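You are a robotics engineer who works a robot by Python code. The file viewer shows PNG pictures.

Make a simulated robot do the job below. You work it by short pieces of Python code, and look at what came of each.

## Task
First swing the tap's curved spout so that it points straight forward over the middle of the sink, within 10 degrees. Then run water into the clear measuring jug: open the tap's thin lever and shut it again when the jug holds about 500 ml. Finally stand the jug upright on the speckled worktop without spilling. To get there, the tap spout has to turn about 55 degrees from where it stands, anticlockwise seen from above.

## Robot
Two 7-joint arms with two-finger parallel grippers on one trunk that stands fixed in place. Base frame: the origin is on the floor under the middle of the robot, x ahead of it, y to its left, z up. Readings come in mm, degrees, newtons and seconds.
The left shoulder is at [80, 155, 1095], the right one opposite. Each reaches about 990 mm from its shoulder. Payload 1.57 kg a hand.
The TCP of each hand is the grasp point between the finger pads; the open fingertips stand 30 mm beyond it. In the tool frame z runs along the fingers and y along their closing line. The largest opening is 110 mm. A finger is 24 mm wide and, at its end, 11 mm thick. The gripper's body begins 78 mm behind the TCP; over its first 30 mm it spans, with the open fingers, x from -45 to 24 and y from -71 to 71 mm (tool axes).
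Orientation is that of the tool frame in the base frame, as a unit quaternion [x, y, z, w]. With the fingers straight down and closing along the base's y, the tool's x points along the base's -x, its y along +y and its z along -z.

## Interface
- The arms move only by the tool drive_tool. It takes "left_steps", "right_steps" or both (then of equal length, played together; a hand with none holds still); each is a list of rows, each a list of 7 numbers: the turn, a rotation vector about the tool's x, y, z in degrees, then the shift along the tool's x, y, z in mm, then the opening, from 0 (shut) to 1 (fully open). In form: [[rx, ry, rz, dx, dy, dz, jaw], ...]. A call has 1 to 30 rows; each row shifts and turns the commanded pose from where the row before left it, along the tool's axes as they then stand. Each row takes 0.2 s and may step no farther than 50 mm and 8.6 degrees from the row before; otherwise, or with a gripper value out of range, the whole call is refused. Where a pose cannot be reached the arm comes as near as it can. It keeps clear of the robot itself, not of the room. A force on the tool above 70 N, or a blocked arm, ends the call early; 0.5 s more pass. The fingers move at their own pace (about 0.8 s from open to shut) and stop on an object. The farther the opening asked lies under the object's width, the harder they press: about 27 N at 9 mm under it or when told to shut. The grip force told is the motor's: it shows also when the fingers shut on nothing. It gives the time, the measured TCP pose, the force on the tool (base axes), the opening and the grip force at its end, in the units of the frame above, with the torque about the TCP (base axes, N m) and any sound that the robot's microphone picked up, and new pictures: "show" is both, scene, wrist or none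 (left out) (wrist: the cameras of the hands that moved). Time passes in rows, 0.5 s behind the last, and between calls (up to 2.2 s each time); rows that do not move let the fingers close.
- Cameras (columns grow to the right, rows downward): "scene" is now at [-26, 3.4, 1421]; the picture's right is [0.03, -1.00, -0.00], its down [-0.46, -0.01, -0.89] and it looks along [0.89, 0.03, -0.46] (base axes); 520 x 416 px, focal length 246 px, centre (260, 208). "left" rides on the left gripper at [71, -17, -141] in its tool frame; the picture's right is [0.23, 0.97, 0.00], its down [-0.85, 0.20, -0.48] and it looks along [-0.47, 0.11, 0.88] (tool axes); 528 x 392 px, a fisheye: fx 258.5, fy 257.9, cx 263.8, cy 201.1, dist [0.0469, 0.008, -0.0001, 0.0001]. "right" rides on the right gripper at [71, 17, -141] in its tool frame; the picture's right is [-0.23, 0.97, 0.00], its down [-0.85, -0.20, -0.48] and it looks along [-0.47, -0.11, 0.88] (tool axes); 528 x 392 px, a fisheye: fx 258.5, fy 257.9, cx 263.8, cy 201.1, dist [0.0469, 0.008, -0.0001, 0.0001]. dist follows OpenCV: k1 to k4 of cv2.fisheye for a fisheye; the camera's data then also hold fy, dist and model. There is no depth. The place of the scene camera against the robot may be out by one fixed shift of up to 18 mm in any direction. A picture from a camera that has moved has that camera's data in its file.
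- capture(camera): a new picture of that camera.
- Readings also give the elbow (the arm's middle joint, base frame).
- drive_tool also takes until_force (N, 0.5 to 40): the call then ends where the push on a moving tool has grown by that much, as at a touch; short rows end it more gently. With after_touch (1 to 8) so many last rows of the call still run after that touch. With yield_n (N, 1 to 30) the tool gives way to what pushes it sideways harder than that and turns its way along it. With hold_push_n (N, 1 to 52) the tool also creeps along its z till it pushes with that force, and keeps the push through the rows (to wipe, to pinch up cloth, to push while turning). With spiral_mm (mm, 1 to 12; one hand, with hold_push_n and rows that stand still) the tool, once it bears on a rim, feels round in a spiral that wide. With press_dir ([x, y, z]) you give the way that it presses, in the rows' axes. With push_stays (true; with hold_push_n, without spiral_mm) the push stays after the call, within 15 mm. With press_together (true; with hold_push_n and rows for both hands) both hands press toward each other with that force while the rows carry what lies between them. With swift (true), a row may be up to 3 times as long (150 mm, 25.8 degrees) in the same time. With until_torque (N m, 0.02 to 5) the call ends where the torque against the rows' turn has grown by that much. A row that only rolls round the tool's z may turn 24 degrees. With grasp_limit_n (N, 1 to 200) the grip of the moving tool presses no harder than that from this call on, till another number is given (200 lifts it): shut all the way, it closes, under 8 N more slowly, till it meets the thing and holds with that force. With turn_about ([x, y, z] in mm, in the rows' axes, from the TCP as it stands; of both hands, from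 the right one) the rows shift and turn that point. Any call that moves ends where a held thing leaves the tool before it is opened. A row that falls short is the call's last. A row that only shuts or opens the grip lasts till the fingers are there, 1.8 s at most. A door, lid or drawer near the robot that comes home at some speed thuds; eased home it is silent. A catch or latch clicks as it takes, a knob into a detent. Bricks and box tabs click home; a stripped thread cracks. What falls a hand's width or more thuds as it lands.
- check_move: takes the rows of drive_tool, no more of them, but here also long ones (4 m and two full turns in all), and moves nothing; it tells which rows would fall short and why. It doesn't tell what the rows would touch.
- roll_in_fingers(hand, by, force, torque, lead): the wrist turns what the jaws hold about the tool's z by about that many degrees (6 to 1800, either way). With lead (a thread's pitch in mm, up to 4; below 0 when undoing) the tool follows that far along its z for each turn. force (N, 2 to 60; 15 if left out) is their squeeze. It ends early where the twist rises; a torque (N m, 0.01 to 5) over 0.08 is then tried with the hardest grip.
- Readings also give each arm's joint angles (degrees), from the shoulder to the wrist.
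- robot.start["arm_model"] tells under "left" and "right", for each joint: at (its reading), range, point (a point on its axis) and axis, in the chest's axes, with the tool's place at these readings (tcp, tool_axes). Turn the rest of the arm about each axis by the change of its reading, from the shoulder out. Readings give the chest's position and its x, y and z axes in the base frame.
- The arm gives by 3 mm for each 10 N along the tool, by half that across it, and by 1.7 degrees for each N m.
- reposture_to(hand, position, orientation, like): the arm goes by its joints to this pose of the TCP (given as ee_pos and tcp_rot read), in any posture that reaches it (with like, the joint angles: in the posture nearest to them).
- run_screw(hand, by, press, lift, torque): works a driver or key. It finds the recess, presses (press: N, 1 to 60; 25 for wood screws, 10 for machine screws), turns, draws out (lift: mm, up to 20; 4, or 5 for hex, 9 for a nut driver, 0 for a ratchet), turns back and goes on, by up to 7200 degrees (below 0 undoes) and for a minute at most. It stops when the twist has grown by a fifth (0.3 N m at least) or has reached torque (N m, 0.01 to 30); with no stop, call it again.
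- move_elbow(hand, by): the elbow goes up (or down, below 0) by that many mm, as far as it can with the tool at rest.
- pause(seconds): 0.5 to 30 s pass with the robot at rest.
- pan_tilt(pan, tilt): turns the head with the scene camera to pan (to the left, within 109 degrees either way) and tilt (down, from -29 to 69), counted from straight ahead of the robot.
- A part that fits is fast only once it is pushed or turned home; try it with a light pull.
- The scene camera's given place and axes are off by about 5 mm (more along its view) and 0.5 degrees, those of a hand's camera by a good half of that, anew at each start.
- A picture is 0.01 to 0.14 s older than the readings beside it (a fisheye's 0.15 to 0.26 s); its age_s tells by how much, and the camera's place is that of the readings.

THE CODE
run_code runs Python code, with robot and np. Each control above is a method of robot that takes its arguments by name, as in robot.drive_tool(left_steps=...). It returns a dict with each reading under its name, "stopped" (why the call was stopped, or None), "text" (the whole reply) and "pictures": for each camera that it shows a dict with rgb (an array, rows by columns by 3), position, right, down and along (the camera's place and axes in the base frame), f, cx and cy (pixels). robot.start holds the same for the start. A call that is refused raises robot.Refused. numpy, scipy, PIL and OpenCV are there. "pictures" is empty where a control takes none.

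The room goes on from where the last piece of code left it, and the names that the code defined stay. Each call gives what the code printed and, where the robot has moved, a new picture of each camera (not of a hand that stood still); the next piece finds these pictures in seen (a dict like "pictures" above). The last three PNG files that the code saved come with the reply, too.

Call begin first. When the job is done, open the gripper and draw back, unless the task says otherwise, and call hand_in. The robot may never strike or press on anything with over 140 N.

Request:
begin()

```text
The code runs in /workdir/runs/start0.
t: 0.0
left_ee_pos: [488.2, 159.8, 1338.4]
left_tcp_rot: [-0.001, 1.0, 0.0, -0.001]
left_wrist_force: [0.5, -0.2, -0.1]
left_ft_torque: [-0.05, -0.05, 0.01]
left_grip_width: 110.0
left_finger_force: 0.0
left_joint angles: [-9.5, 5.1, 0.8, 75.5, -9.3, 100.8, 8.6]
left_elbow: [150.7, 206.5, 1481.6]
right_ee_pos: [467.6, -213.1, 1323.9]
right_tcp_rot: [0.0, 1.0, 0.0, -0.001]
right_wrist_force: [0.1, -0.3, -0.5]
right_ft_torque: [0.0, 0.02, 0.0]
right_grip_width: 110.2
right_finger_force: 0.1
right_joint angles: [-4.8, 0.8, -2.1, 81.8, -9.2, 97.7, 1.5]
right_elbow: [124.1, -213.7, 1481.6]
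chest position: [83.0, 0.2, 1094.4]
chest axes: [[1.0, 0.0, -0.0025], [0.0, 1.0, 0.0001], [0.0025, -0.0001, 1.0]]
head pan, tilt: [1.8, 27.3]
at 0 s; pictures: scene, right, left
```

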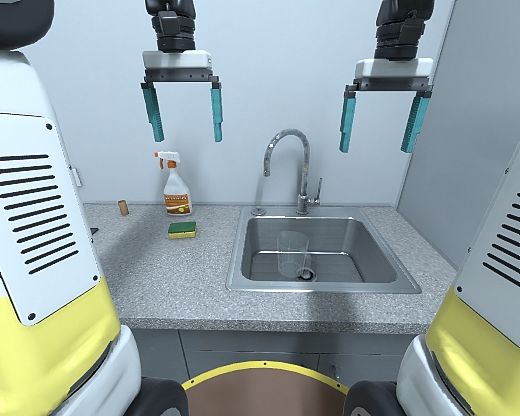

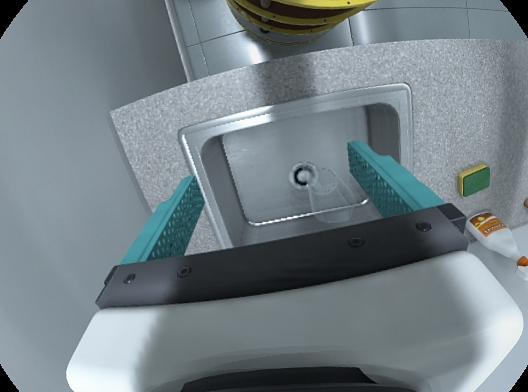

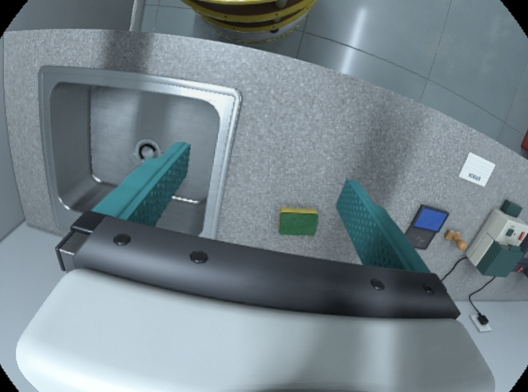

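```python
import numpy as np, cv2
from PIL import Image
s=robot.start
print(s.keys())
for k,p in s['pictures'].items():
    print(k,{kk:(vv if kk!='rgb' else vv.shape) for kk,vv in p.items()})
print(s['arm_model'])
def save(p,name,box=None,k=3):
    im=Image.fromarray(np.asarray(p['rgb']).astype(np.uint8))
    if box: im=im.crop(box)
    im=im.resize((int(im.width*k),int(im.height*k)),Image.BICUBIC); im.save(name)
save(s['pictures']['scene'],'a.png',(210,110,430,310),5)
save(s['pictures']['right'],'b.png',(160,70,430,270),4)
```

```text
dict_keys(['stopped', 'text', 't', 'left_ee_pos', 'left_tcp_rot', 'left_wrist_force', 'left_ft_torque', 'left_grip_width', 'left_finger_force', 'left_joint angles', 'left_elbow', 'right_ee_pos', 'right_tcp_rot', 'right_wrist_force', 'right_ft_torque', 'right_grip_width', 'right_finger_force', 'right_joint angles', 'right_elbow', 'chest position', 'chest axes', 'head pan, tilt', 'pictures', 'arm_model'])
scene {'position': array([ -26. ,    3.4, 1421. ]), 'right': array([ 3.180e-02, -9.995e-01, -2.000e-04]), 'down': array([-0.4606, -0.0145, -0.8875]), 'along': array([ 0.887 ,  0.0283, -0.4609]), 'f': 245.8, 'cx': 260.0, 'cy': 208.0, 'age_s': 0.026, 'rgb': (416, 520, 3)}
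right {'position': array([ 396.3, -195.8, 1462.3]), 'right': array([ 0.2268,  0.974 , -0.0012]), 'down': array([ 0.8564, -0.1988,  0.4763]), 'along': array([ 0.4637, -0.109 , -0.8793]), 'f': 258.5, 'cx': 263.8, 'cy': 201.1, 'fy': 257.9, 'dist': array([ 0.0469,  0.008 , -0.0001,  0.0001]), 'model': 'fisheye', 'age_s': 0.176, 'rgb': (392, 528, 3)}
left {'position': array([ 416.9,  144.4, 1480.4]), 'right': array([-0.2262,  0.9741, -0.    ]), 'down': array([0.856 , 0.1987, 0.4773]), 'along': array([ 0.465 ,  0.1079, -0.8787]), 'f': 258.5, 'cx': 263.8, 'cy': 201.1, 'fy': 257.9, 'dist': array([ 0.0469,  0.008 , -0.0001,  0.0001]), 'model': 'fisheye', 'age_s': 0.213, 'rgb': (392, 528, 3)}
{'left': {'at': [-9.53, 5.12, 0.76, 75.49, -9.27, 100.81, 8.64], 'range': [[-129.0, 129.0], [-84.0, 118.0], [-147.0, 147.0], [2.0, 147.0], [-164.0, 164.0], [-115.0, 115.0], [-172.0, 172.0]], 'point': [[-2.3, 131.2, -147.8], [-2.7, 155.1, 0.3], [7.4, 172.1, 116.3], [68.7, 204.3, 384.7], [170.4, 195.1, 443.4], [399.9, 160.2, 488.6], [400.2, 160.2, 418.6]], 'axis': [[-0.0024, 0.1594, 0.9872], [0.1659, 0.9736, -0.1568], [-0.0856, -0.1442, -0.9858], [0.1789, 0.9712, -0.1576], [-0.9703, 0.1477, -0.1914], [0.1503, 0.9886, 0.0005], [-0.004, 0.0001, 1.0]], 'slides': [False, False, False, False, False, False, False], 'tcp': [400.8, 160.2, 245.6], 'tool_axes': [[-1.0, 0.0001, -0.004], [0.0001, 1.0, -0.0001], [0.004, -0.0001, -1.0]]}, 'right': {'at': [-4.83, 0.78, -2.12, 81.76, -9.22, 97.73, 1.48], 'range': [[-129.0, 129.0], [-84.0, 118.0], [-147.0, 147.0], [2.0, 147.0], [-164.0, 164.0], [-115.0, 115.0], [-172.0, 172.0]], 'point': [[-2.3, -131.0, -147.8], [-2.7, -154.9, 0.3], [-1.4, -173.5, 116.5], [40.1, -215.0, 387.4], [145.2, -218.5, 440.5], [379.4, -212.4, 473.2], [379.6, -212.4, 403.2]], 'axis': [[0.0024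, 0.1592, -0.9872], [-0.0846, 0.9837, 0.1584], [0.0111, -0.1581, 0.9874], [-0.0477, 0.9862, 0.1584], [0.9901, 0.0256, 0.1383], [-0.0259, 0.9997, -0.0002], [0.0039, -0.0001, -1.0]], 'slides': [False, False, False, False, False, False, False], 'tcp': [380.3, -212.4, 230.2], 'tool_axes': [[-1.0, -0.0001, -0.0039], [-0.0001, 1.0, -0.0001], [0.0039, -0.0001, -1.0]]}}
at 0 s; pictures: a.png, b.png
```

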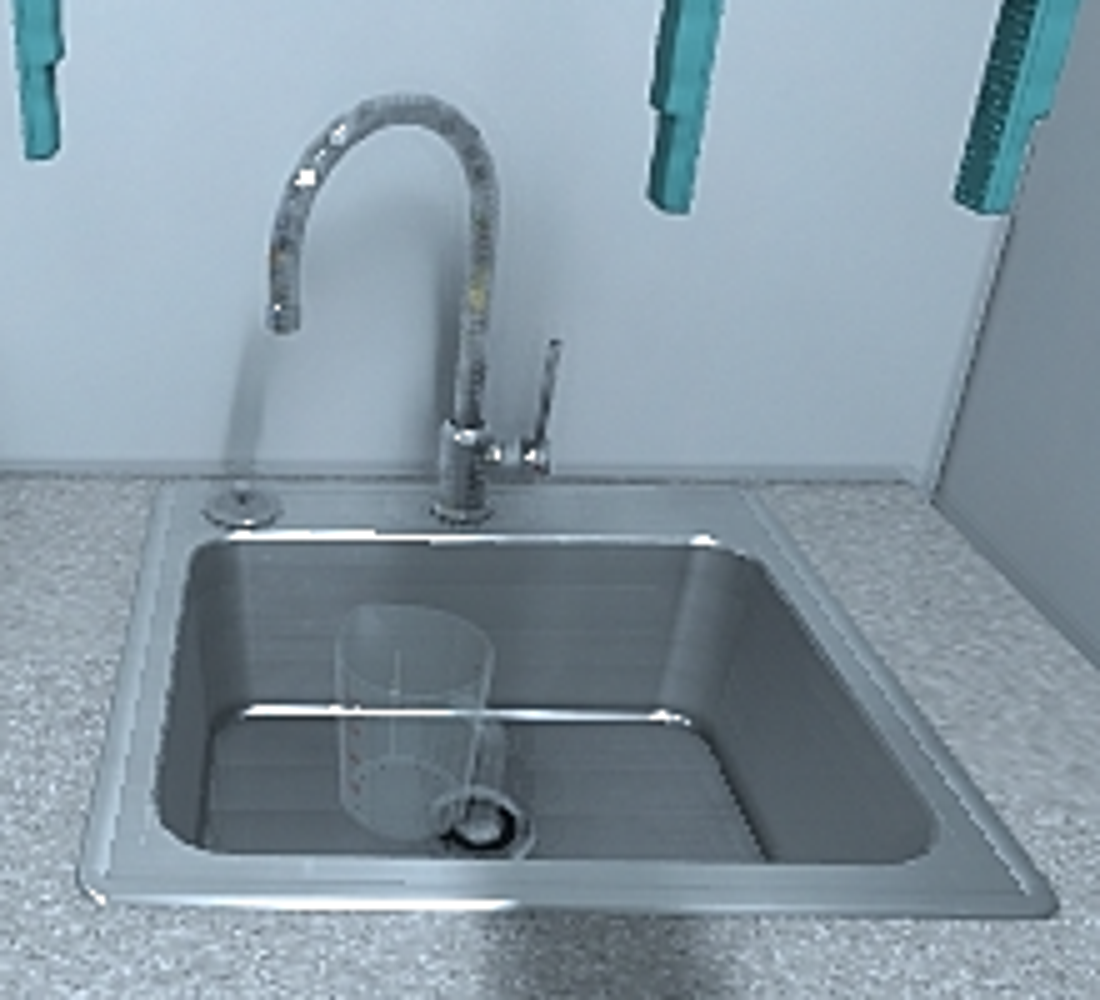

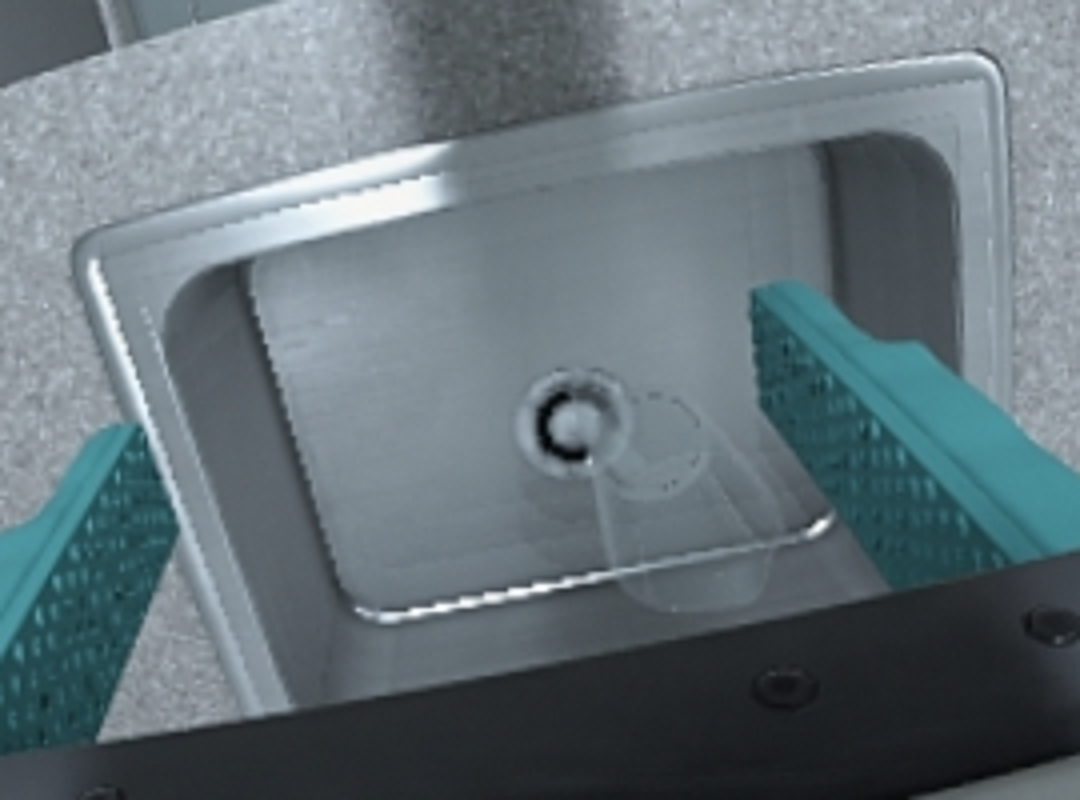

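```python
from scipy.spatial.transform import Rotation as Rot
np.set_printoptions(precision=1,suppress=True)
def ray(p,u,v):
    if p.get('model')=='fisheye':
        K=np.array([[p['f'],0,p['cx']],[0,p['fy'],p['cy']],[0,0,1.]])
        x,y=(u-p['cx'])/p['f'],(v-p['cy'])/p['fy']
        td=np.hypot(x,y); t=td; k=p['dist']
        for _ in range(20):
            t=td/(1+k[0]*t**2+k[1]*t**4+k[2]*t**6+k[3]*t**8)
        if td<1e-9: d=np.array([0,0,1.])
        else: d=np.array([np.sin(t)*x/td,np.sin(t)*y/td,np.cos(t)])
    else:
        d=np.array([(u-p['cx'])/p['f'],(v-p['cy'])/p['f'],1.])
    d=d[0]*np.array(p['right'])+d[1]*np.array(p['down'])+d[2]*np.array(p['along'])
    return np.array(p['position'],float),d/np.linalg.norm(d)
def proj(p,X):
    X=np.atleast_2d(np.array(X,float))-np.array(p['position'])
    c=np.stack([X@np.array(p['right']),X@np.array(p['down']),X@np.array(p['along'])],1)
    if p.get('model')=='fisheye':
        r=np.hypot(c[:,0],c[:,1])+1e-9; t=np.arctan2(r,c[:,2]);k=p['dist']
        td=t*(1+k[0]*t**2+k[1]*t**4+k[2]*t**6+k[3]*t**8)
        return np.stack([p['cx']+p['f']*td*c[:,0]/r,p['cy']+p['fy']*td*c[:,1]/r],1)
    return np.stack([p['cx']+p['f']*c[:,0]/c[:,2],p['cy']+p['f']*c[:,1]/c[:,2]],1)
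def tri(obs):
    A=np.zeros((3,3));b=np.zeros(3);rs=[]
    for p,u,v in obs:
        o,d=ray(p,u,v);M=np.eye(3)-np.outer(d,d);A+=M;b+=M@o;rs.append((o,d))
    X=np.linalg.solve(A,b)
    return X,[round(float(np.linalg.norm(np.cross(X-o,d))),1) for o,d in rs]
def onz(p,u,v,z):
    o,d=ray(p,u,v);return o+d*(z-o[2])/d[2]
def onplane(p,u,v,P,n):
    o,d=ray(p,u,v);n=np.array(n,float);return o+d*((np.array(P)-o)@n)/(d@n)
S0,R0,L0=[s['pictures'][k] for k in ('scene','right','left')]
print('drain',tri([(S0,210+485/5,110+828/5),(R0,160+574/4,70+425/4),(L0,148,151)]))
print('front-left corner',tri([(S0,210+82/5,110+895/5),(R0,160+1000/4,70+53/4),(L0,240,89)]))
print('front-right corner',tri([(S0,210+1055/5,110+912/5),(R0,160+73/4,70+240/4),(L0,40,66)]))
print('sponge',tri([(S0,182,227),(R0,476,181),(L0,298,223)]))
```

```text
drain (array([ 713. , -153.9,  747.1]), [5.2, 6.7, 2.8])
front-left corner (array([465.2, 108.8, 920.2]), [4.1, 5.5, 4.7])
front-right corner (array([ 464.7, -407. ,  924.7]), [3.5, 5.1, 4.6])
sponge (array([742.2, 313.4, 939.4]), [4.2, 1.3, 5.3])
at 0 s; pictures: none, as the robot has not moved
```

```python
def sp(a,b): return (210+a/5,110+b/5)
B=onz(S0,*sp(462,513),922);print('tap base',B)
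for nm,pt in dict(top_body=(465,425),lever_hub=(535,456),lever_top=(556,342),col=(485,210)).items():
    print(nm,onplane(S0,*sp(*pt),B,[1,0,0]))
print('wall foot',onz(S0,*sp(700,480),918),onz(S0,*sp(935,500),918),onz(S0,*sp(1100,670),918))
a=np.radians(55);dirn=np.array([-np.cos(a),np.sin(a),0]);n=np.array([np.sin(a),np.cos(a),0])
for nm,pt in dict(tip=(283,330),top=(410,105),mid=(300,200)).items():
    print(nm,onplane(S0,*sp(*pt),B,n))
print('jug base',onz(S0,*sp(408,797),747),onz(R0,160+655/4,70+445/4,747))
print('jug top',tri([(S0,*sp(415,655)),(R0,160+690/4,70+545/4)]))
last={'r':s}
def upd(r):
    last['r']=r;return r
def pose(h):
    r=last['r'];return np.array(r[h+'_ee_pos'],float),Rot.from_quat(r[h+'_tcp_rot'])
jawv={'left':1.,'right':1.}
def plan(p0,R0_,p1,R1,jaw,step=40,ang=7.5,n=None):
    rv=(R0_.inv()*R1).as_rotvec()
    if n is None: n=max(1,int(np.ceil(max(np.linalg.norm(p1-p0)/step,np.degrees(np.linalg.norm(rv))/ang))))
    rows=[];R=R0_
    for i in range(n):
        d=R.inv().apply((p1-p0)/n)
        rows.append([*np.degrees(rv/n),*d,jaw]);R=R*Rot.from_rotvec(rv/n)
    return [[float(x) for x in r] for r in rows]
def rep(r,h):
    print('t',r['t'],h,'pos',r[h+'_ee_pos'],'rot',r[h+'_tcp_rot'],'F',r[h+'_wrist_force'],'T',r[h+'_ft_torque'],'w',r[h+'_grip_width'],'gf',r[h+'_finger_force'],'J',r[h+'_joint angles'],'elb',r[h+'_elbow'],'stopped',r['stopped'])
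def goto(h,p=None,R=None,jaw=None,step=40,ang=7.5,check=False,n=None,**kw):
    p0,R0_=pose(h)
    p=p0 if p is None else np.array(p,float);R=R0_ if R is None else R
    j=jawv[h] if jaw is None else jaw
    rows=plan(p0,R0_,p,R,j,step,ang,n)
    if check:
        if len(rows)>30: rows=plan(p0,R0_,p,R,j,n=30)
        r=robot.check_move(**{h+'_steps':rows});print(r['text']);return r
    jawv[h]=j
    for i in range(0,len(rows),30):
        r=upd(robot.drive_tool(**{h+'_steps':rows[i:i+30]},**kw))
        if r['stopped']: break
    rep(r,h);return r
def frame(z,y):
    z=np.array(z,float);z/=np.linalg.norm(z);y=np.array(y,float);y-=z*(y@z);y/=np.linalg.norm(y)
    return Rot.from_matrix(np.stack([np.cross(y,z),y,z],1))
def fr(pitch,yaw=0,roll=0):
    # pitch: 0 = fingers straight down, 90 = level, pointing ahead; yaw about base z
    return Rot.from_euler('z',yaw,degrees=True)*Rot.from_euler('y',-pitch,degrees=True)*Rot.from_quat([0,1,0,0])*Rot.from_euler('z',roll,degrees=True)
print(fr(90).as_matrix())
```

```text
tap base [ 897.6 -147.5  922. ]
top_body [ 897.6 -143.4 1004. ]
lever_hub [ 897.6 -203.4  976.7]
lever_top [ 897.6 -209.2 1076.9]
col [ 897.6 -144.2 1181.6]
wall foot [ 974.3 -370.8  918. ] [ 941.9 -564.8  918. ] [ 690.2 -562.6  918. ]
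tip [ 789.9    6.3 1123.7]
top [ 849.5  -78.9 1266.3]
mid [ 797.1   -4.  1213.4]
jug base [740.2 -99.1 747. ] [747.5 -89.4 747. ]
jug top (array([762.8, -96.2, 871.5]), [3.3, 3.3])
[[-0.  0.  1.]
 [ 0.  1.  0.]
 [-1.  0. -0.]]
at 0 s; pictures: none, as the robot has not moved
```

```python
goto('right',[640,-230,1150],fr(55),check=True)
r=goto('right',[640,-230,1150],fr(55),show='both')
V=[r['pictures']]
save(r['pictures']['right'],'a.png',None,2.5)
```

```text
every row is in reach
t 2.7 right pos [638.7, -229.2, 1149.3] rot [-0.001, 0.887, -0.001, 0.461] F [-0.2, -0.6, 0.1] T [0.03, 0.02, 0.0] w 110.2 gf 0.1 J [-0.4, 3.5, -7.4, 124.8, -10.6, -4.0, -0.7] elb [139.9, -220.4, 1477.6] stopped None
at 3 s; pictures: scene, right, a.png
```

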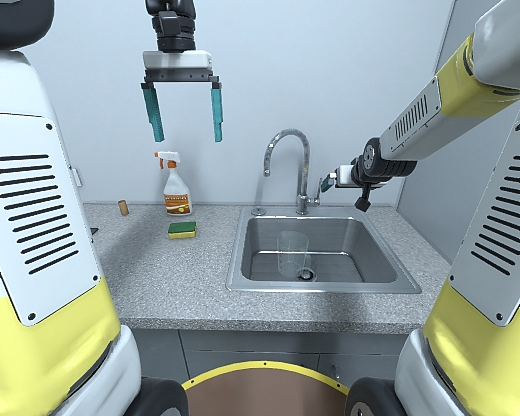

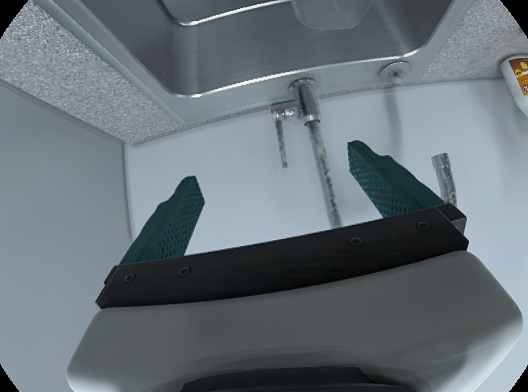

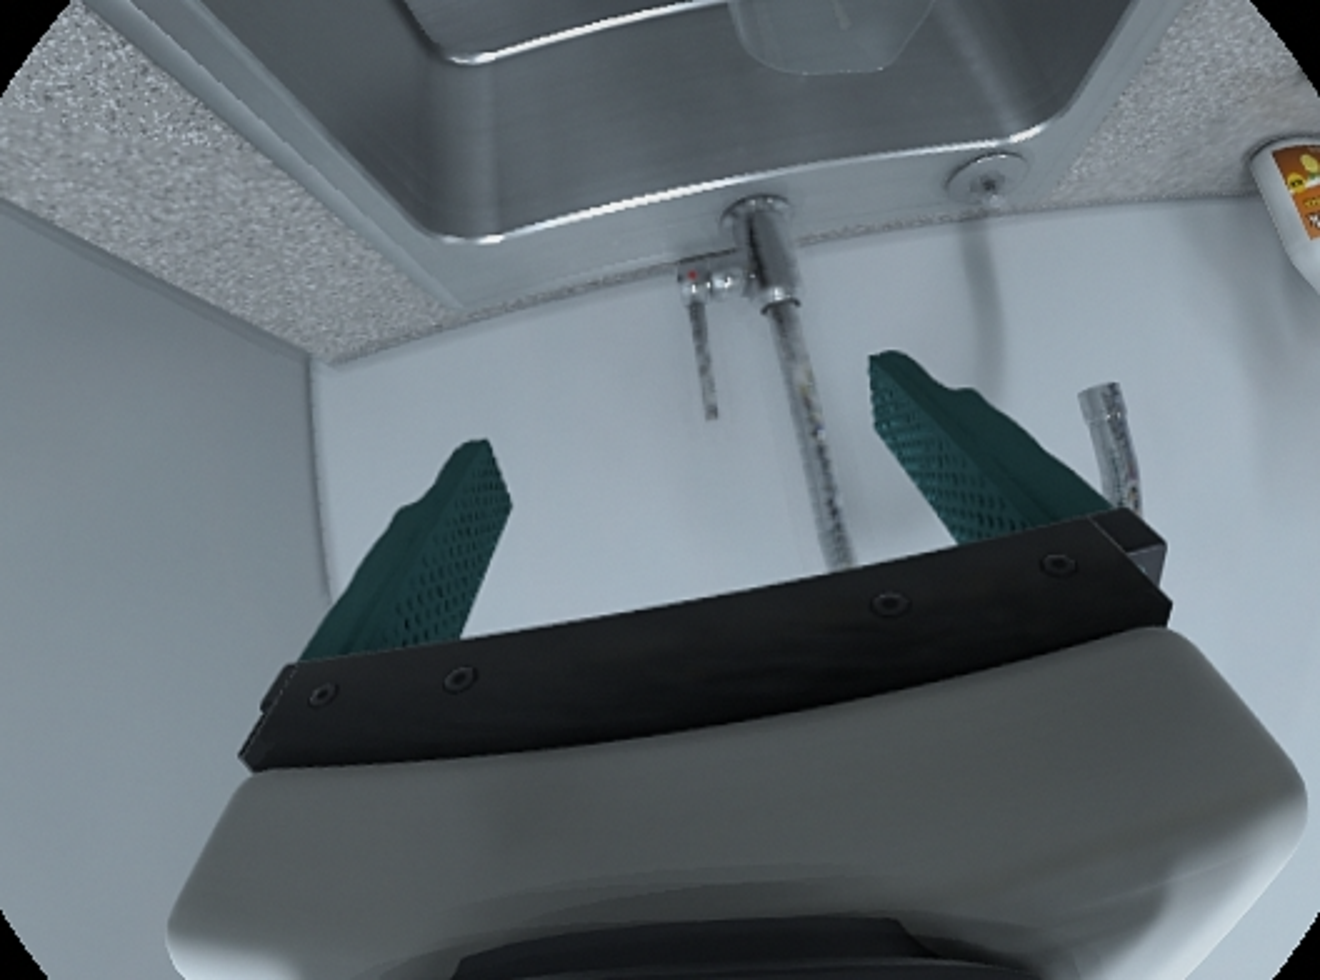

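```python
R1=V[0]['right']
def rp(a,b,k=2.5): return (a/k,b/k)
print('base',tri([(S0,*sp(462,513)),(R1,*rp(757,215))]))
print('lever top',tri([(S0,*sp(556,341)),(R1,*rp(712,418))]))
print('hub',tri([(S0,*sp(537,456)),(R1,*rp(695,281))]))
print('tip',tri([(S0,*sp(283,330)),(R1,*rp(1098,388))]))
print('body top',tri([(S0,*sp(467,423)),(R1,*rp(782,305))]))
r=goto('right',[790,-260,1060],fr(60),show='both')
V.append(r['pictures'])
save(r['pictures']['right'],'a.png',None,2.5)
```

```text
base (array([ 916.9, -150. ,  915.2]), [3.2, 3.2])
lever top (array([ 930.4, -216.1, 1064.4]), [1.2, 1.2])
hub (array([ 904.4, -206.7,  971.1]), [2.1, 2.1])
tip (array([ 817.7,    6.2, 1114.1]), [0.5, 0.5])
body top (array([ 922.6, -148.9,  993.7]), [0.8, 0.8])
t 4.2 right pos [790.2, -260.4, 1060.5] rot [0.001, 0.866, 0.002, 0.501] F [-0.3, -0.2, -0.6] T [-0.02, -0.02, -0.01] w 110.2 gf 0.0 J [9.8, 29.9, -0.6, 104.7, -17.6, -16.0, 4.4] elb [307.3, -245.8, 1402.6] stopped None
at 4 s; pictures: scene, right, a.png
```

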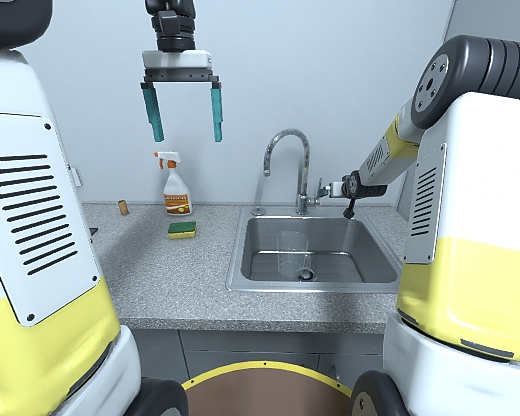

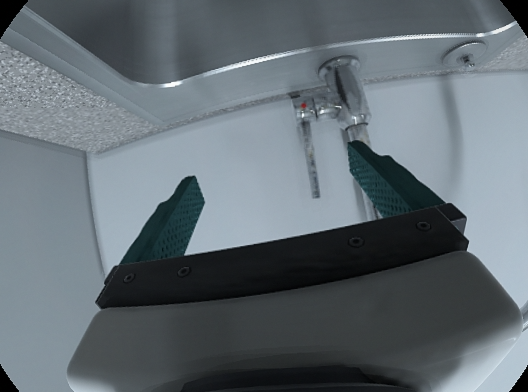

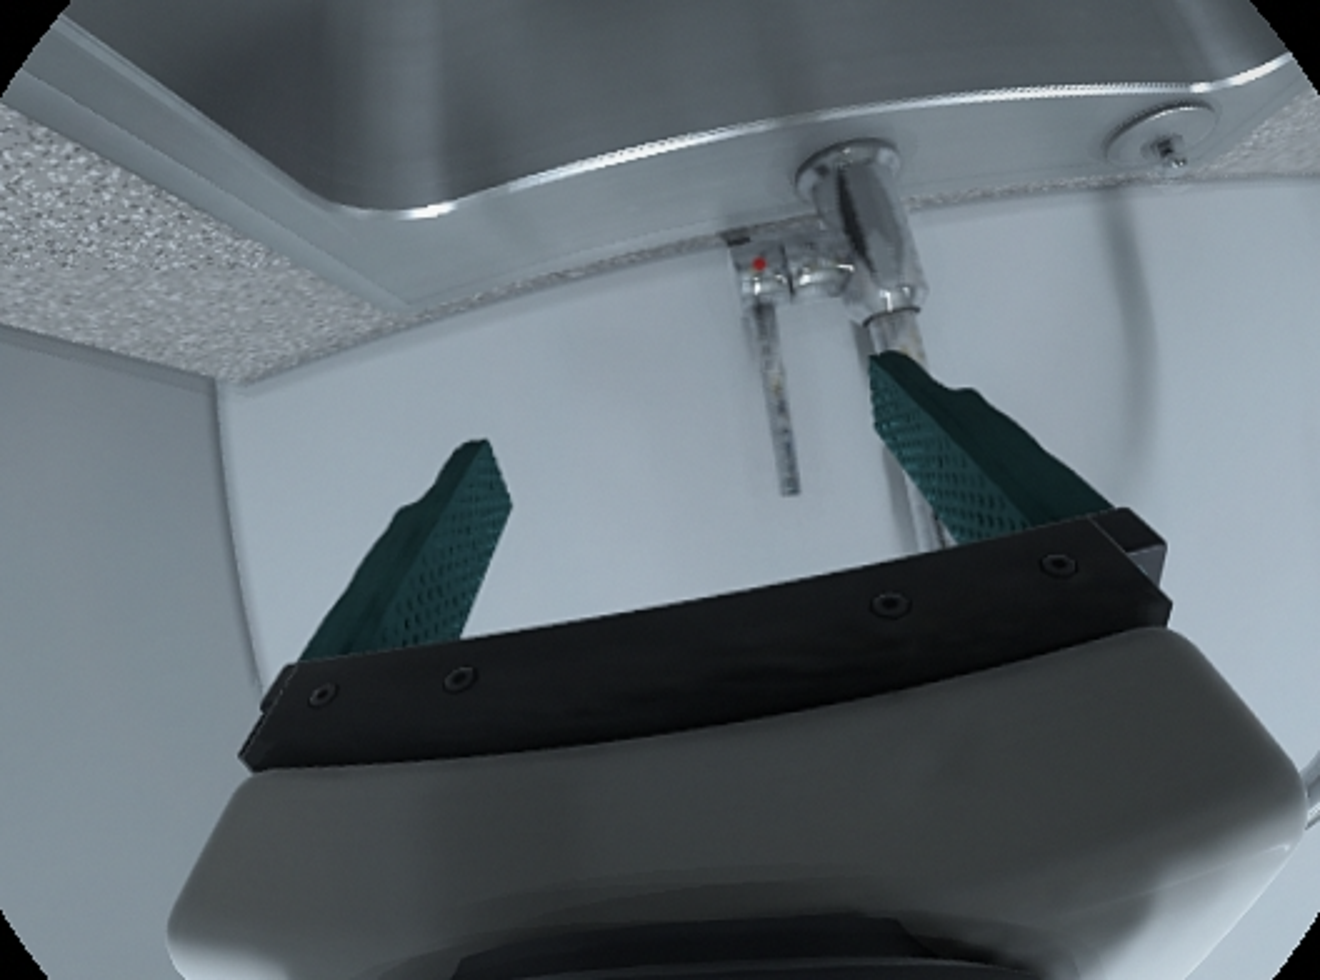

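```python
goto('right',[850,-280,1050],fr(60,35),check=True)
r=goto('right',[850,-280,1050],fr(60,35),show='both')
V.append(r['pictures'])
save(r['pictures']['right'],'a.png',None,2.5)
```

```text
every row is in reach
t 5.7 right pos [850.6, -280.1, 1050.0] rot [-0.262, 0.827, 0.15, 0.475] F [-0.6, 0.1, 0.5] T [0.0, -0.02, 0.02] w 110.2 gf 0.1 J [54.8, 74.5, 85.6, 70.9, -54.8, 38.5, -32.9] elb [328.9, -452.6, 1147.0] stopped None
at 6 s; pictures: scene, right, a.png
```

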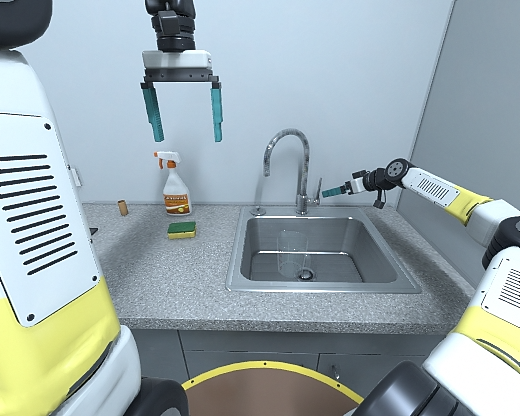

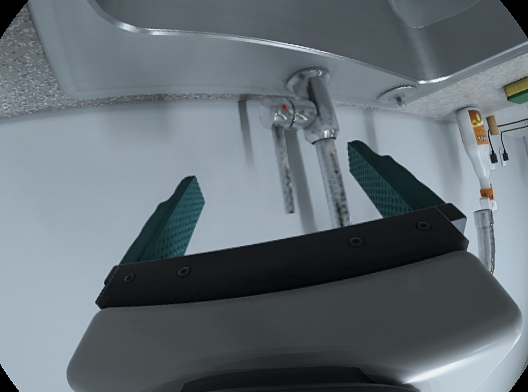

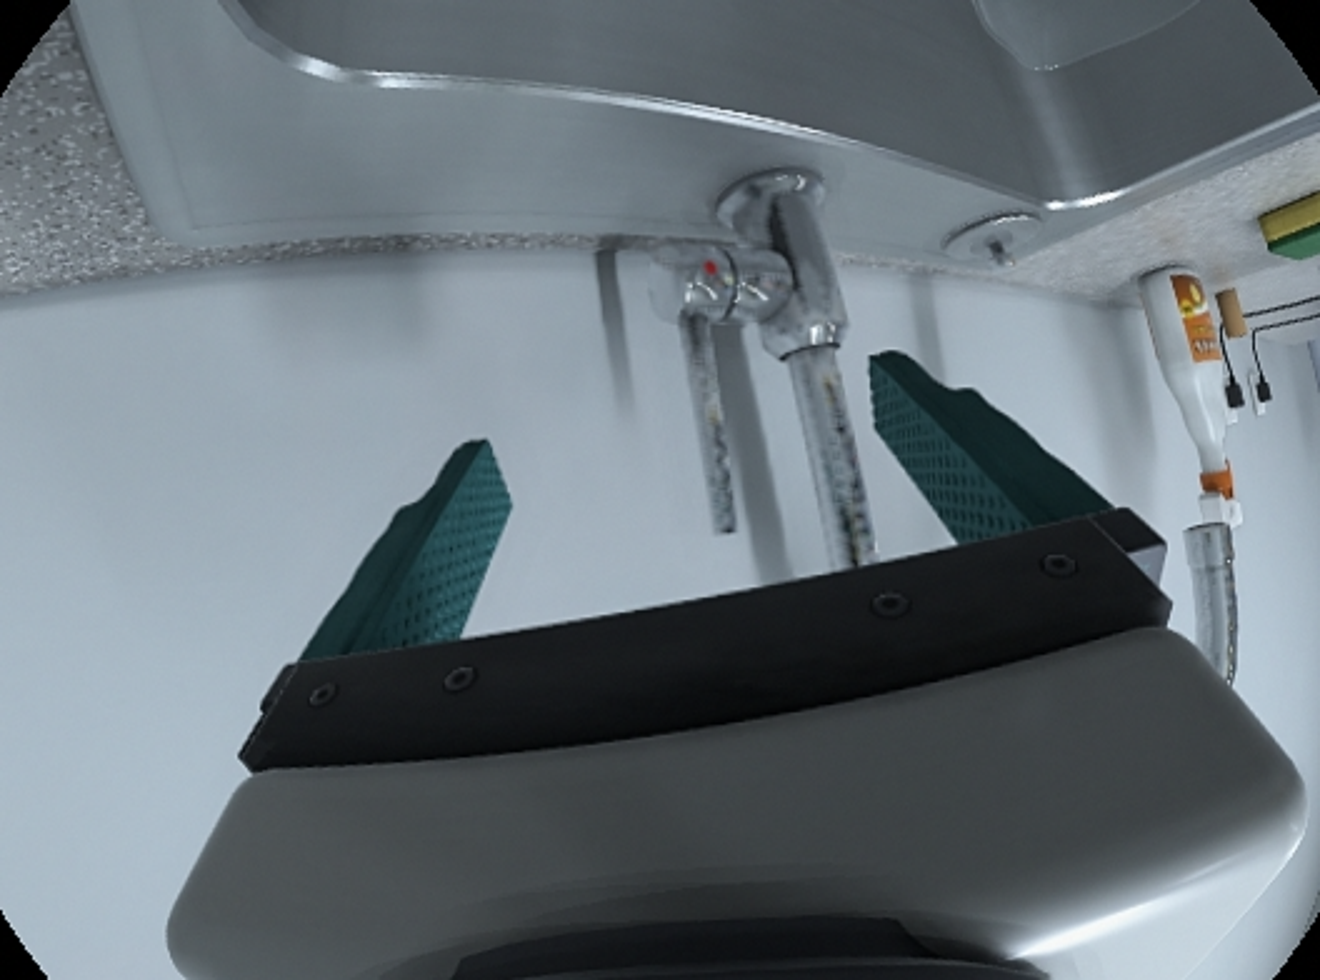

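```python
R2=V[1]['right'];R3=V[2]['right']
print('lever top',tri([(R1,*rp(712,418)),(R2,*rp(791,494)),(R3,*rp(725,532))]))
print('lever foot',tri([(R1,*rp(696,303)),(R2,*rp(764,308)),(R3,*rp(694,316))]))
print('red dot',tri([(R1,*rp(692,274)),(R2,*rp(759,264)),(R3,*rp(710,267))]))
print('base',tri([(R1,*rp(757,215)),(R2,*rp(848,172)),(R3,*rp(772,200))]))
print('body top',tri([(R1,*rp(782,308)),(R2,*rp(890,320)),(R3,*rp(808,356))]))
print('tip',tri([(S0,*sp(283,330)),(R1,*rp(1098,388)),(R3,*rp(1207,528))]))
print('wall corner',tri([(S0,*sp(928,490)),(R1,*rp(312,360)),(R2,*rp(216,382))]))
save(R3,'a.png',(230,50,380,230),6)
save(R2,'b.png',(260,40,400,220),6)
```

```text
lever top (array([ 919.5, -215.6, 1066.5]), [0.6, 1.2, 0.7])
lever foot (array([ 919. , -209.2,  979.9]), [0.6, 2.7, 2.1])
red dot (array([ 902.9, -207.9,  964.7]), [1.0, 2.4, 1.5])
base (array([ 917.7, -150.9,  919.6]), [1.5, 3.2, 2.0])
body top (array([ 920.5, -151. ,  997.1]), [1.7, 2.4, 1.0])
tip (array([ 811.4,    4.7, 1115.8]), [1.7, 2.4, 1.3])
wall corner (array([1001.5, -589.9,  897.6]), [0.8, 2.8, 3.1])
at 6 s; pictures: a.png, b.png
```

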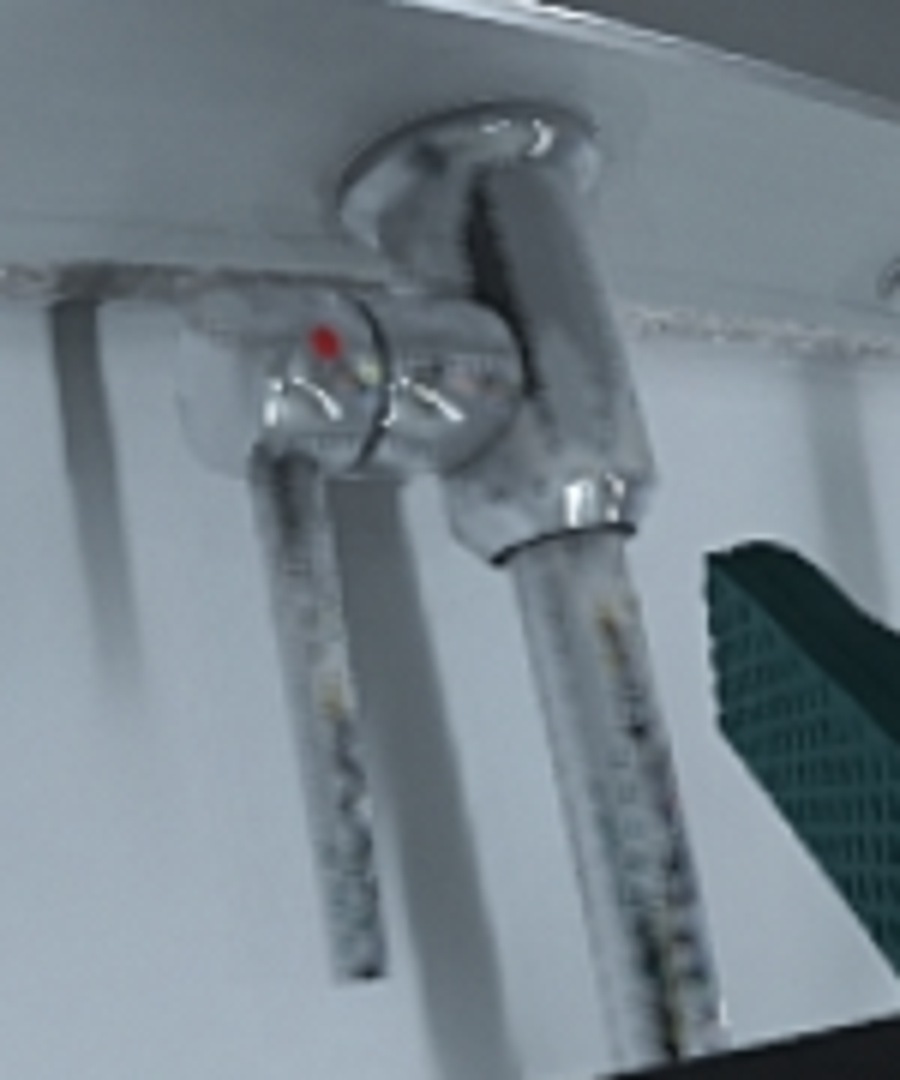

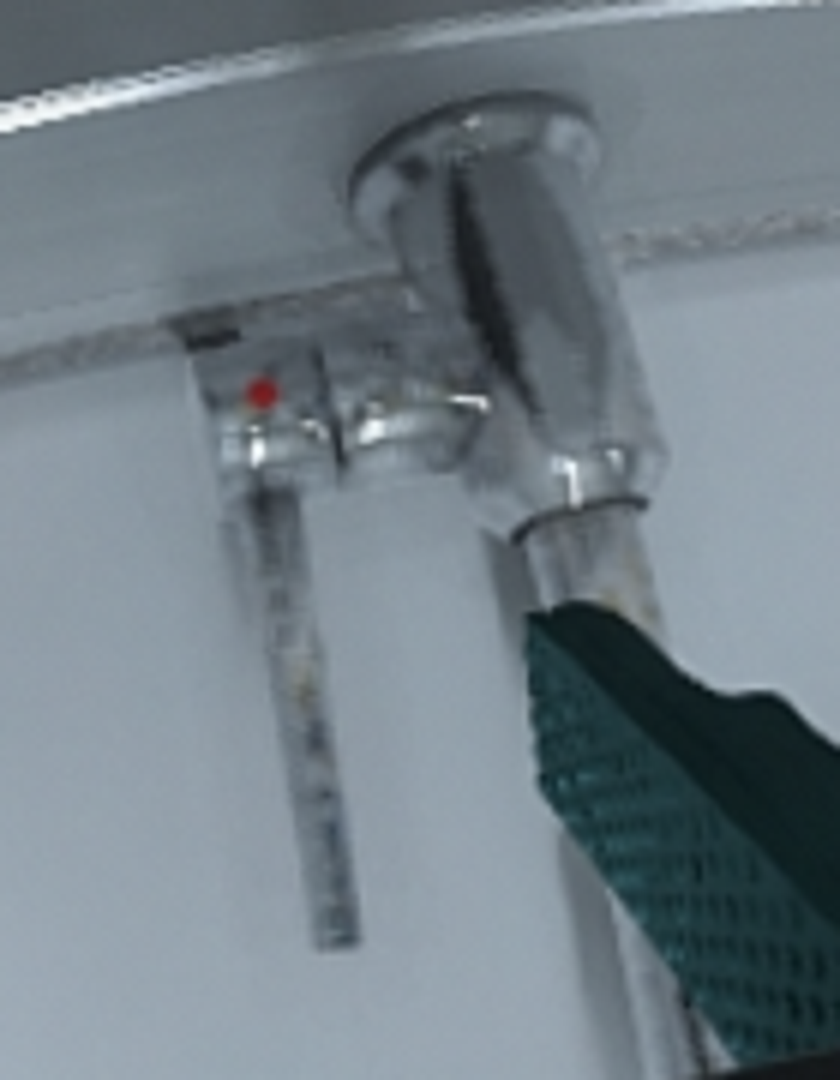

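```python
r=goto('right',[760,-260,1070],fr(55,0))
r=goto('right',[690,-220,980],fr(20,0),show='both')
V.append(r['pictures'])
save(r['pictures']['right'],'a.png',None,2.5)
```

```text
t 7.6 right pos [759.8, -261.2, 1070.3] rot [0.003, 0.885, 0.001, 0.466] F [0.4, -0.9, -0.1] T [-0.02, -0.03, 0.02] w 110.2 gf 0.0 J [2.6, 25.6, -9.6, 107.5, -35.3, -11.3, 24.6] elb [285.4, -225.7, 1424.5] stopped None
t 9.1 right pos [688.6, -220.3, 980.0] rot [0.001, 0.985, -0.001, 0.171] F [-0.9, -0.4, 0.0] T [0.0, -0.02, 0.0] w 110.2 gf 0.1 J [18.4, 31.7, 18.5, 99.3, -31.7, 33.3, 18.3] elb [309.0, -268.0, 1393.4] stopped None
at 9 s; pictures: scene, right, a.png
```

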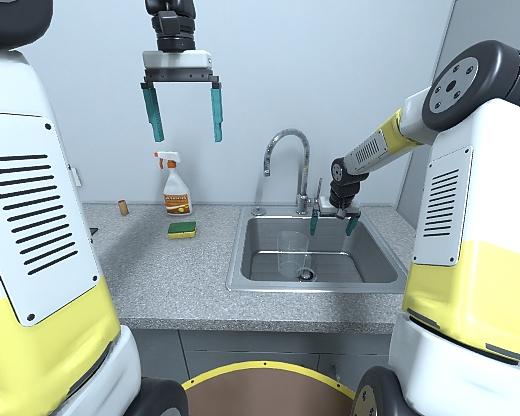

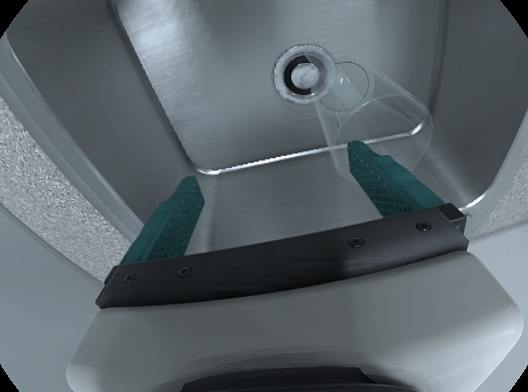

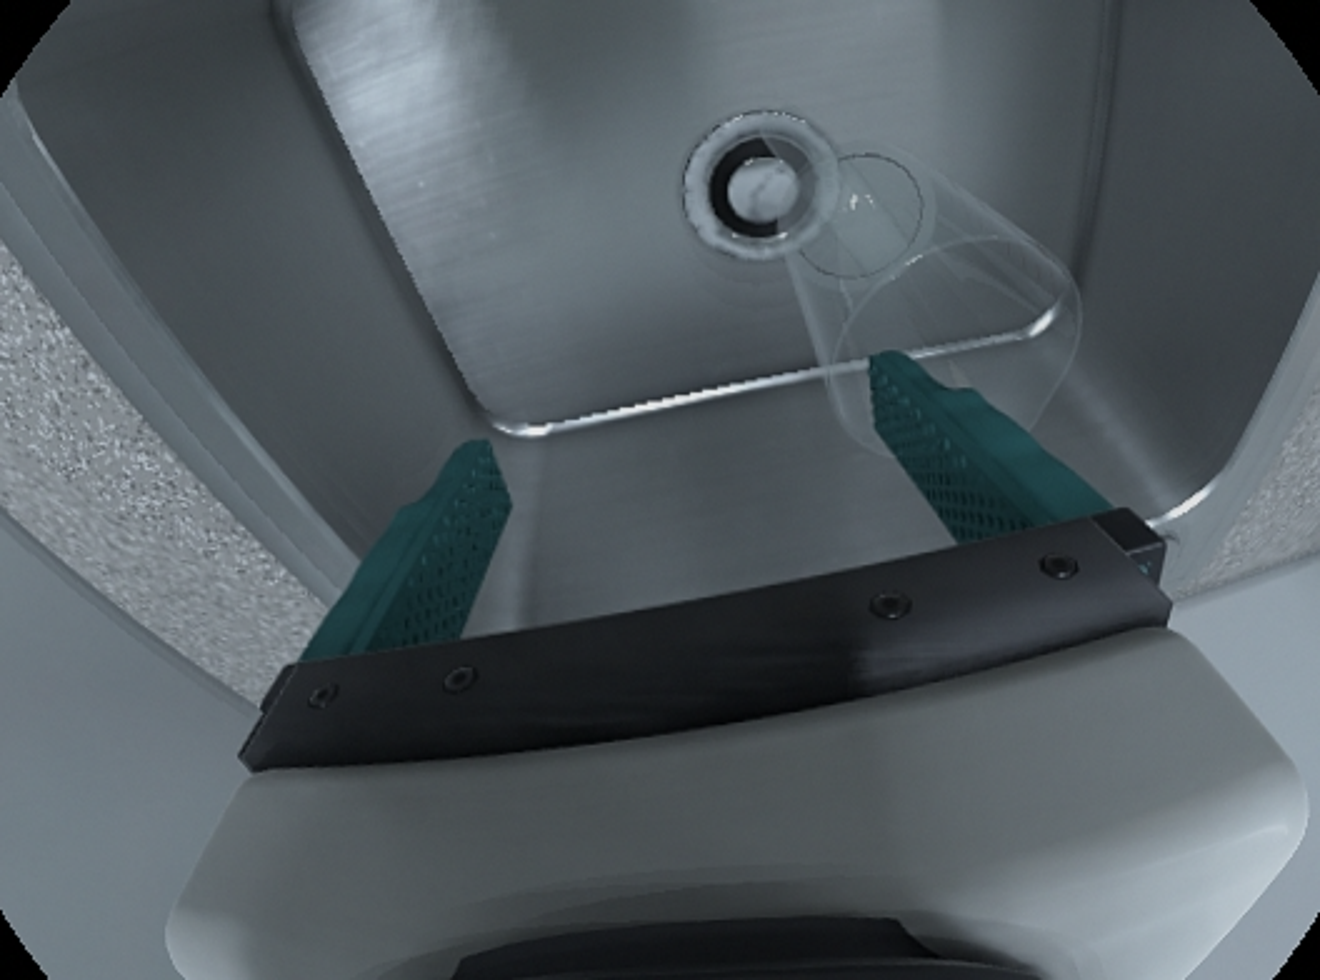

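```python
def enh(p,name,box,k=5,lo=1,hi=99,rot=False,pts=None):
    a=np.asarray(p['rgb']).astype(np.float32)[box[1]:box[3],box[0]:box[2]]
    l,h=np.percentile(a,[lo,hi]);a=np.clip((a-l)/(h-l)*255,0,255).astype(np.uint8)
    a=cv2.resize(a,None,fx=k,fy=k,interpolation=cv2.INTER_CUBIC)
    if pts is not None:
        for q in proj(p,pts):
            cv2.circle(a,(int(round((q[0]-box[0])*k)),int(round((q[1]-box[1])*k))),2,(255,0,0),-1)
    if rot: a=a[::-1,::-1]
    Image.fromarray(a).save(name)
R4=V[3]['right']
enh(R4,'a.png',(260,30,450,200),6)
goto('right',[700,-220,930],fr(25,55),check=True)
r=goto('right',[700,-220,930],fr(25,55),show='both')
V.append(r['pictures'])
enh(r['pictures']['right'],'b.png',(140,10,440,240),4)
```

```text
every row is in reach
t 11.2 right pos [699.9, -218.8, 929.3] rot [-0.454, 0.865, 0.099, 0.192] F [-0.4, -0.1, -0.1] T [-0.01, -0.01, -0.02] w 110.2 gf 0.0 J [43.1, 49.5, 47.0, 89.9, -30.2, 42.4, -47.6] elb [329.2, -386.2, 1294.3] stopped None
at 11 s; pictures: scene, right, a.png, b.png
```

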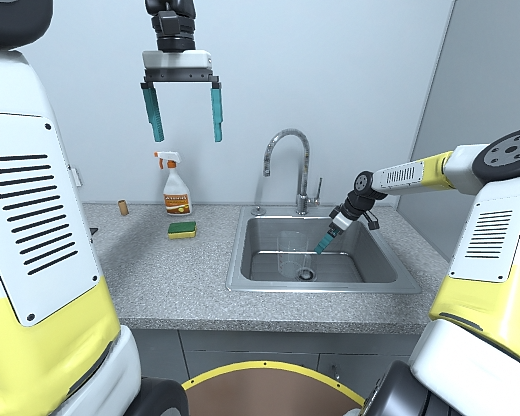

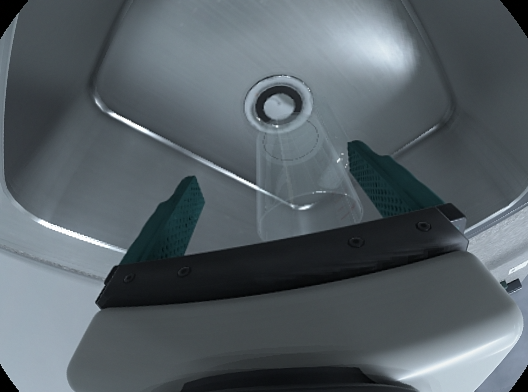

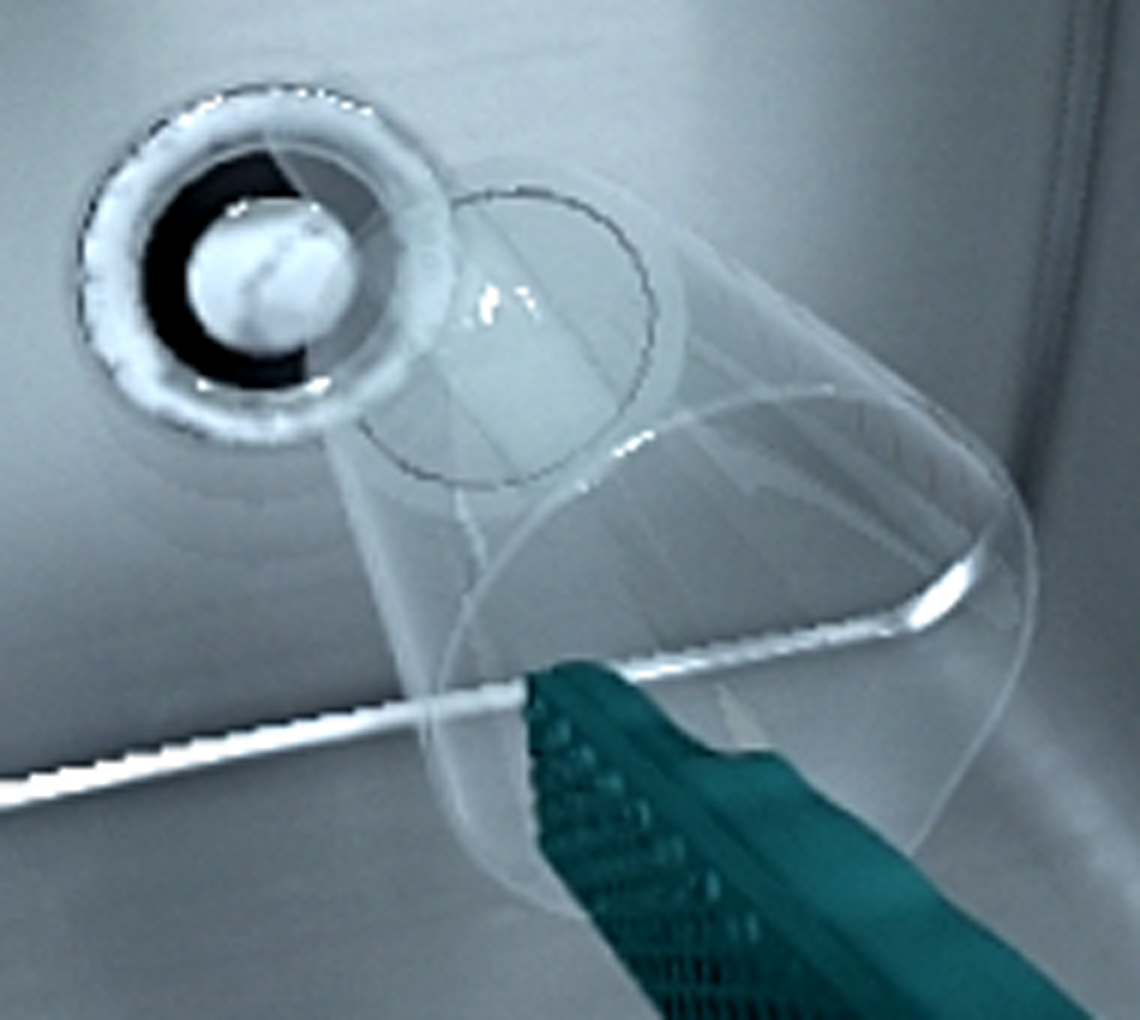

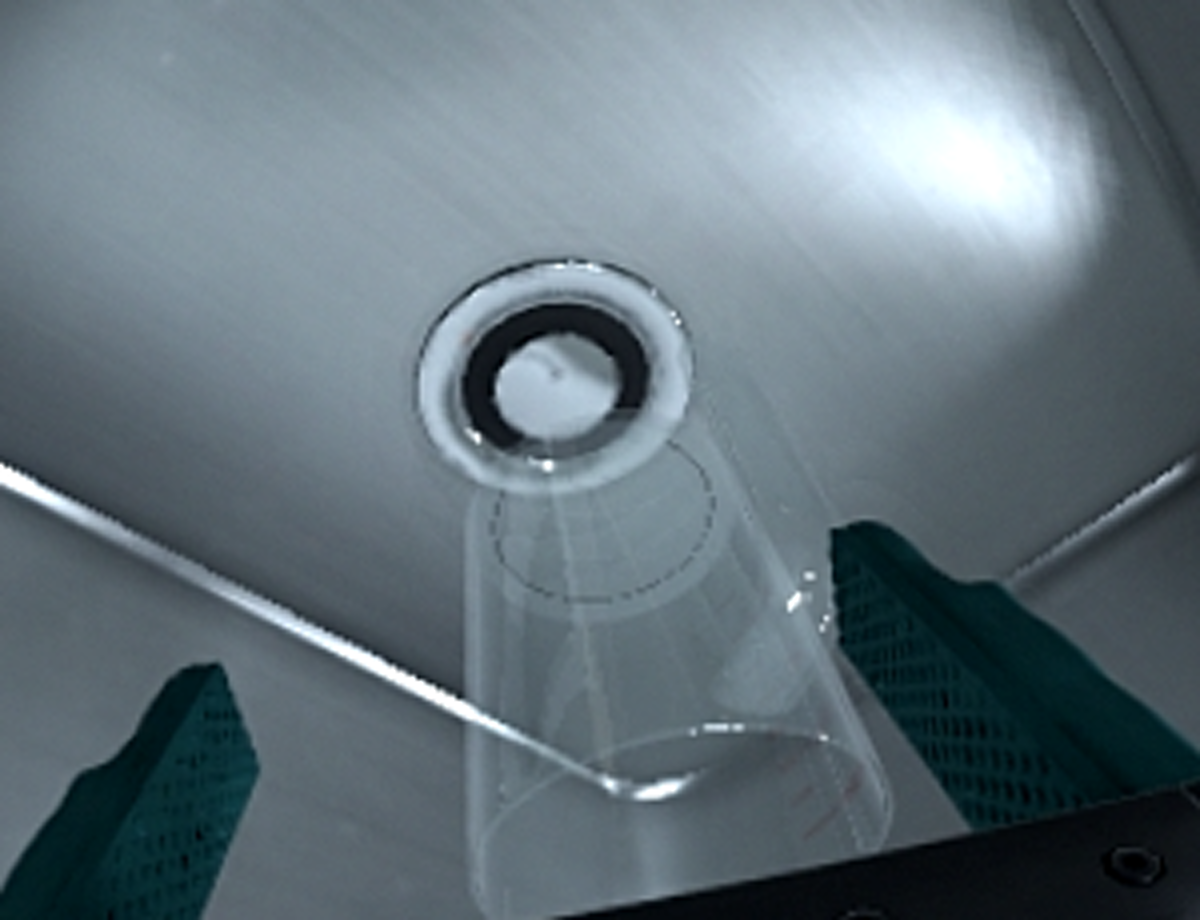

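```python
from scipy.optimize import least_squares
R5=V[4]['right']
def cr(pts,o,k): return [(o[0]+(a+.5)/k-.5,o[1]+(b+.5)/k-.5) for a,b in pts]
def fitc(obs,x0):
    def f(x):
        out=[]
        for p,pts in obs:
            for u,v in pts:
                X=onz(p,u,v,x[2]);out.append(np.hypot(X[0]-x[0],X[1]-x[1])-x[3])
        return out
    r=least_squares(f,x0);return r.x,np.std(r.fun)
print('rim',fitc([(R4,cr([(440,700),(470,600),(520,525),(580,485),(680,418),(780,392),(870,395),(950,430),(1010,490),(1037,570),(1020,670)],(260,30),6)),(R5,cr([(480,835),(530,795),(600,757),(700,732),(760,728),(830,740),(880,780),(890,815)],(140,10),4))],[750,-95,880,58]))
print('base',fitc([(R4,cr([(455,207),(530,190),(620,230),(657,320),(620,425),(530,480),(450,483),(365,425)],(260,30),6)),(R5,cr([(502,495),(493,530),(520,578),(590,601),(660,585),(705,540),(714,500),(680,447)],(140,10),4))],[750,-95,750,40]))
print('drain',fitc([(R4,cr([(80,260),(150,135),(280,85),(400,135),(455,250),(400,385),(270,445),(130,390)],(260,30),6)),(R5,cr([(418,390),(470,295),(570,260),(660,295),(695,370),(650,450),(540,493),(450,460)],(140,10),4))],[713,-150,750,40]))
r=goto('right',[650,-190,900],fr(12,10),show='both')
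V.append(r['pictures'])
enh(r['pictures']['right'],'b.png',(200,10,500,240),4)
```

```text
rim (array([753.6, -89.1, 877.6,  61.1]), np.float64(0.7225425052685686))
base (array([753.5, -85.9, 723.7,  42.3]), np.float64(0.6975557448729188))
drain (array([ 722.3, -144.6,  724.9,   46.6]), np.float64(0.7741039474851504))
t 13.0 right pos [649.9, -189.2, 900.6] rot [-0.085, 0.991, 0.009, 0.102] F [0.9, 0.0, 0.9] T [0.01, 0.05, -0.01] w 110.2 gf 0.0 J [15.9, 37.6, 16.3, 103.1, -31.5, 31.7, 11.0] elb [341.0, -264.1, 1367.7] stopped None
at 13 s; pictures: scene, right, b.png
```

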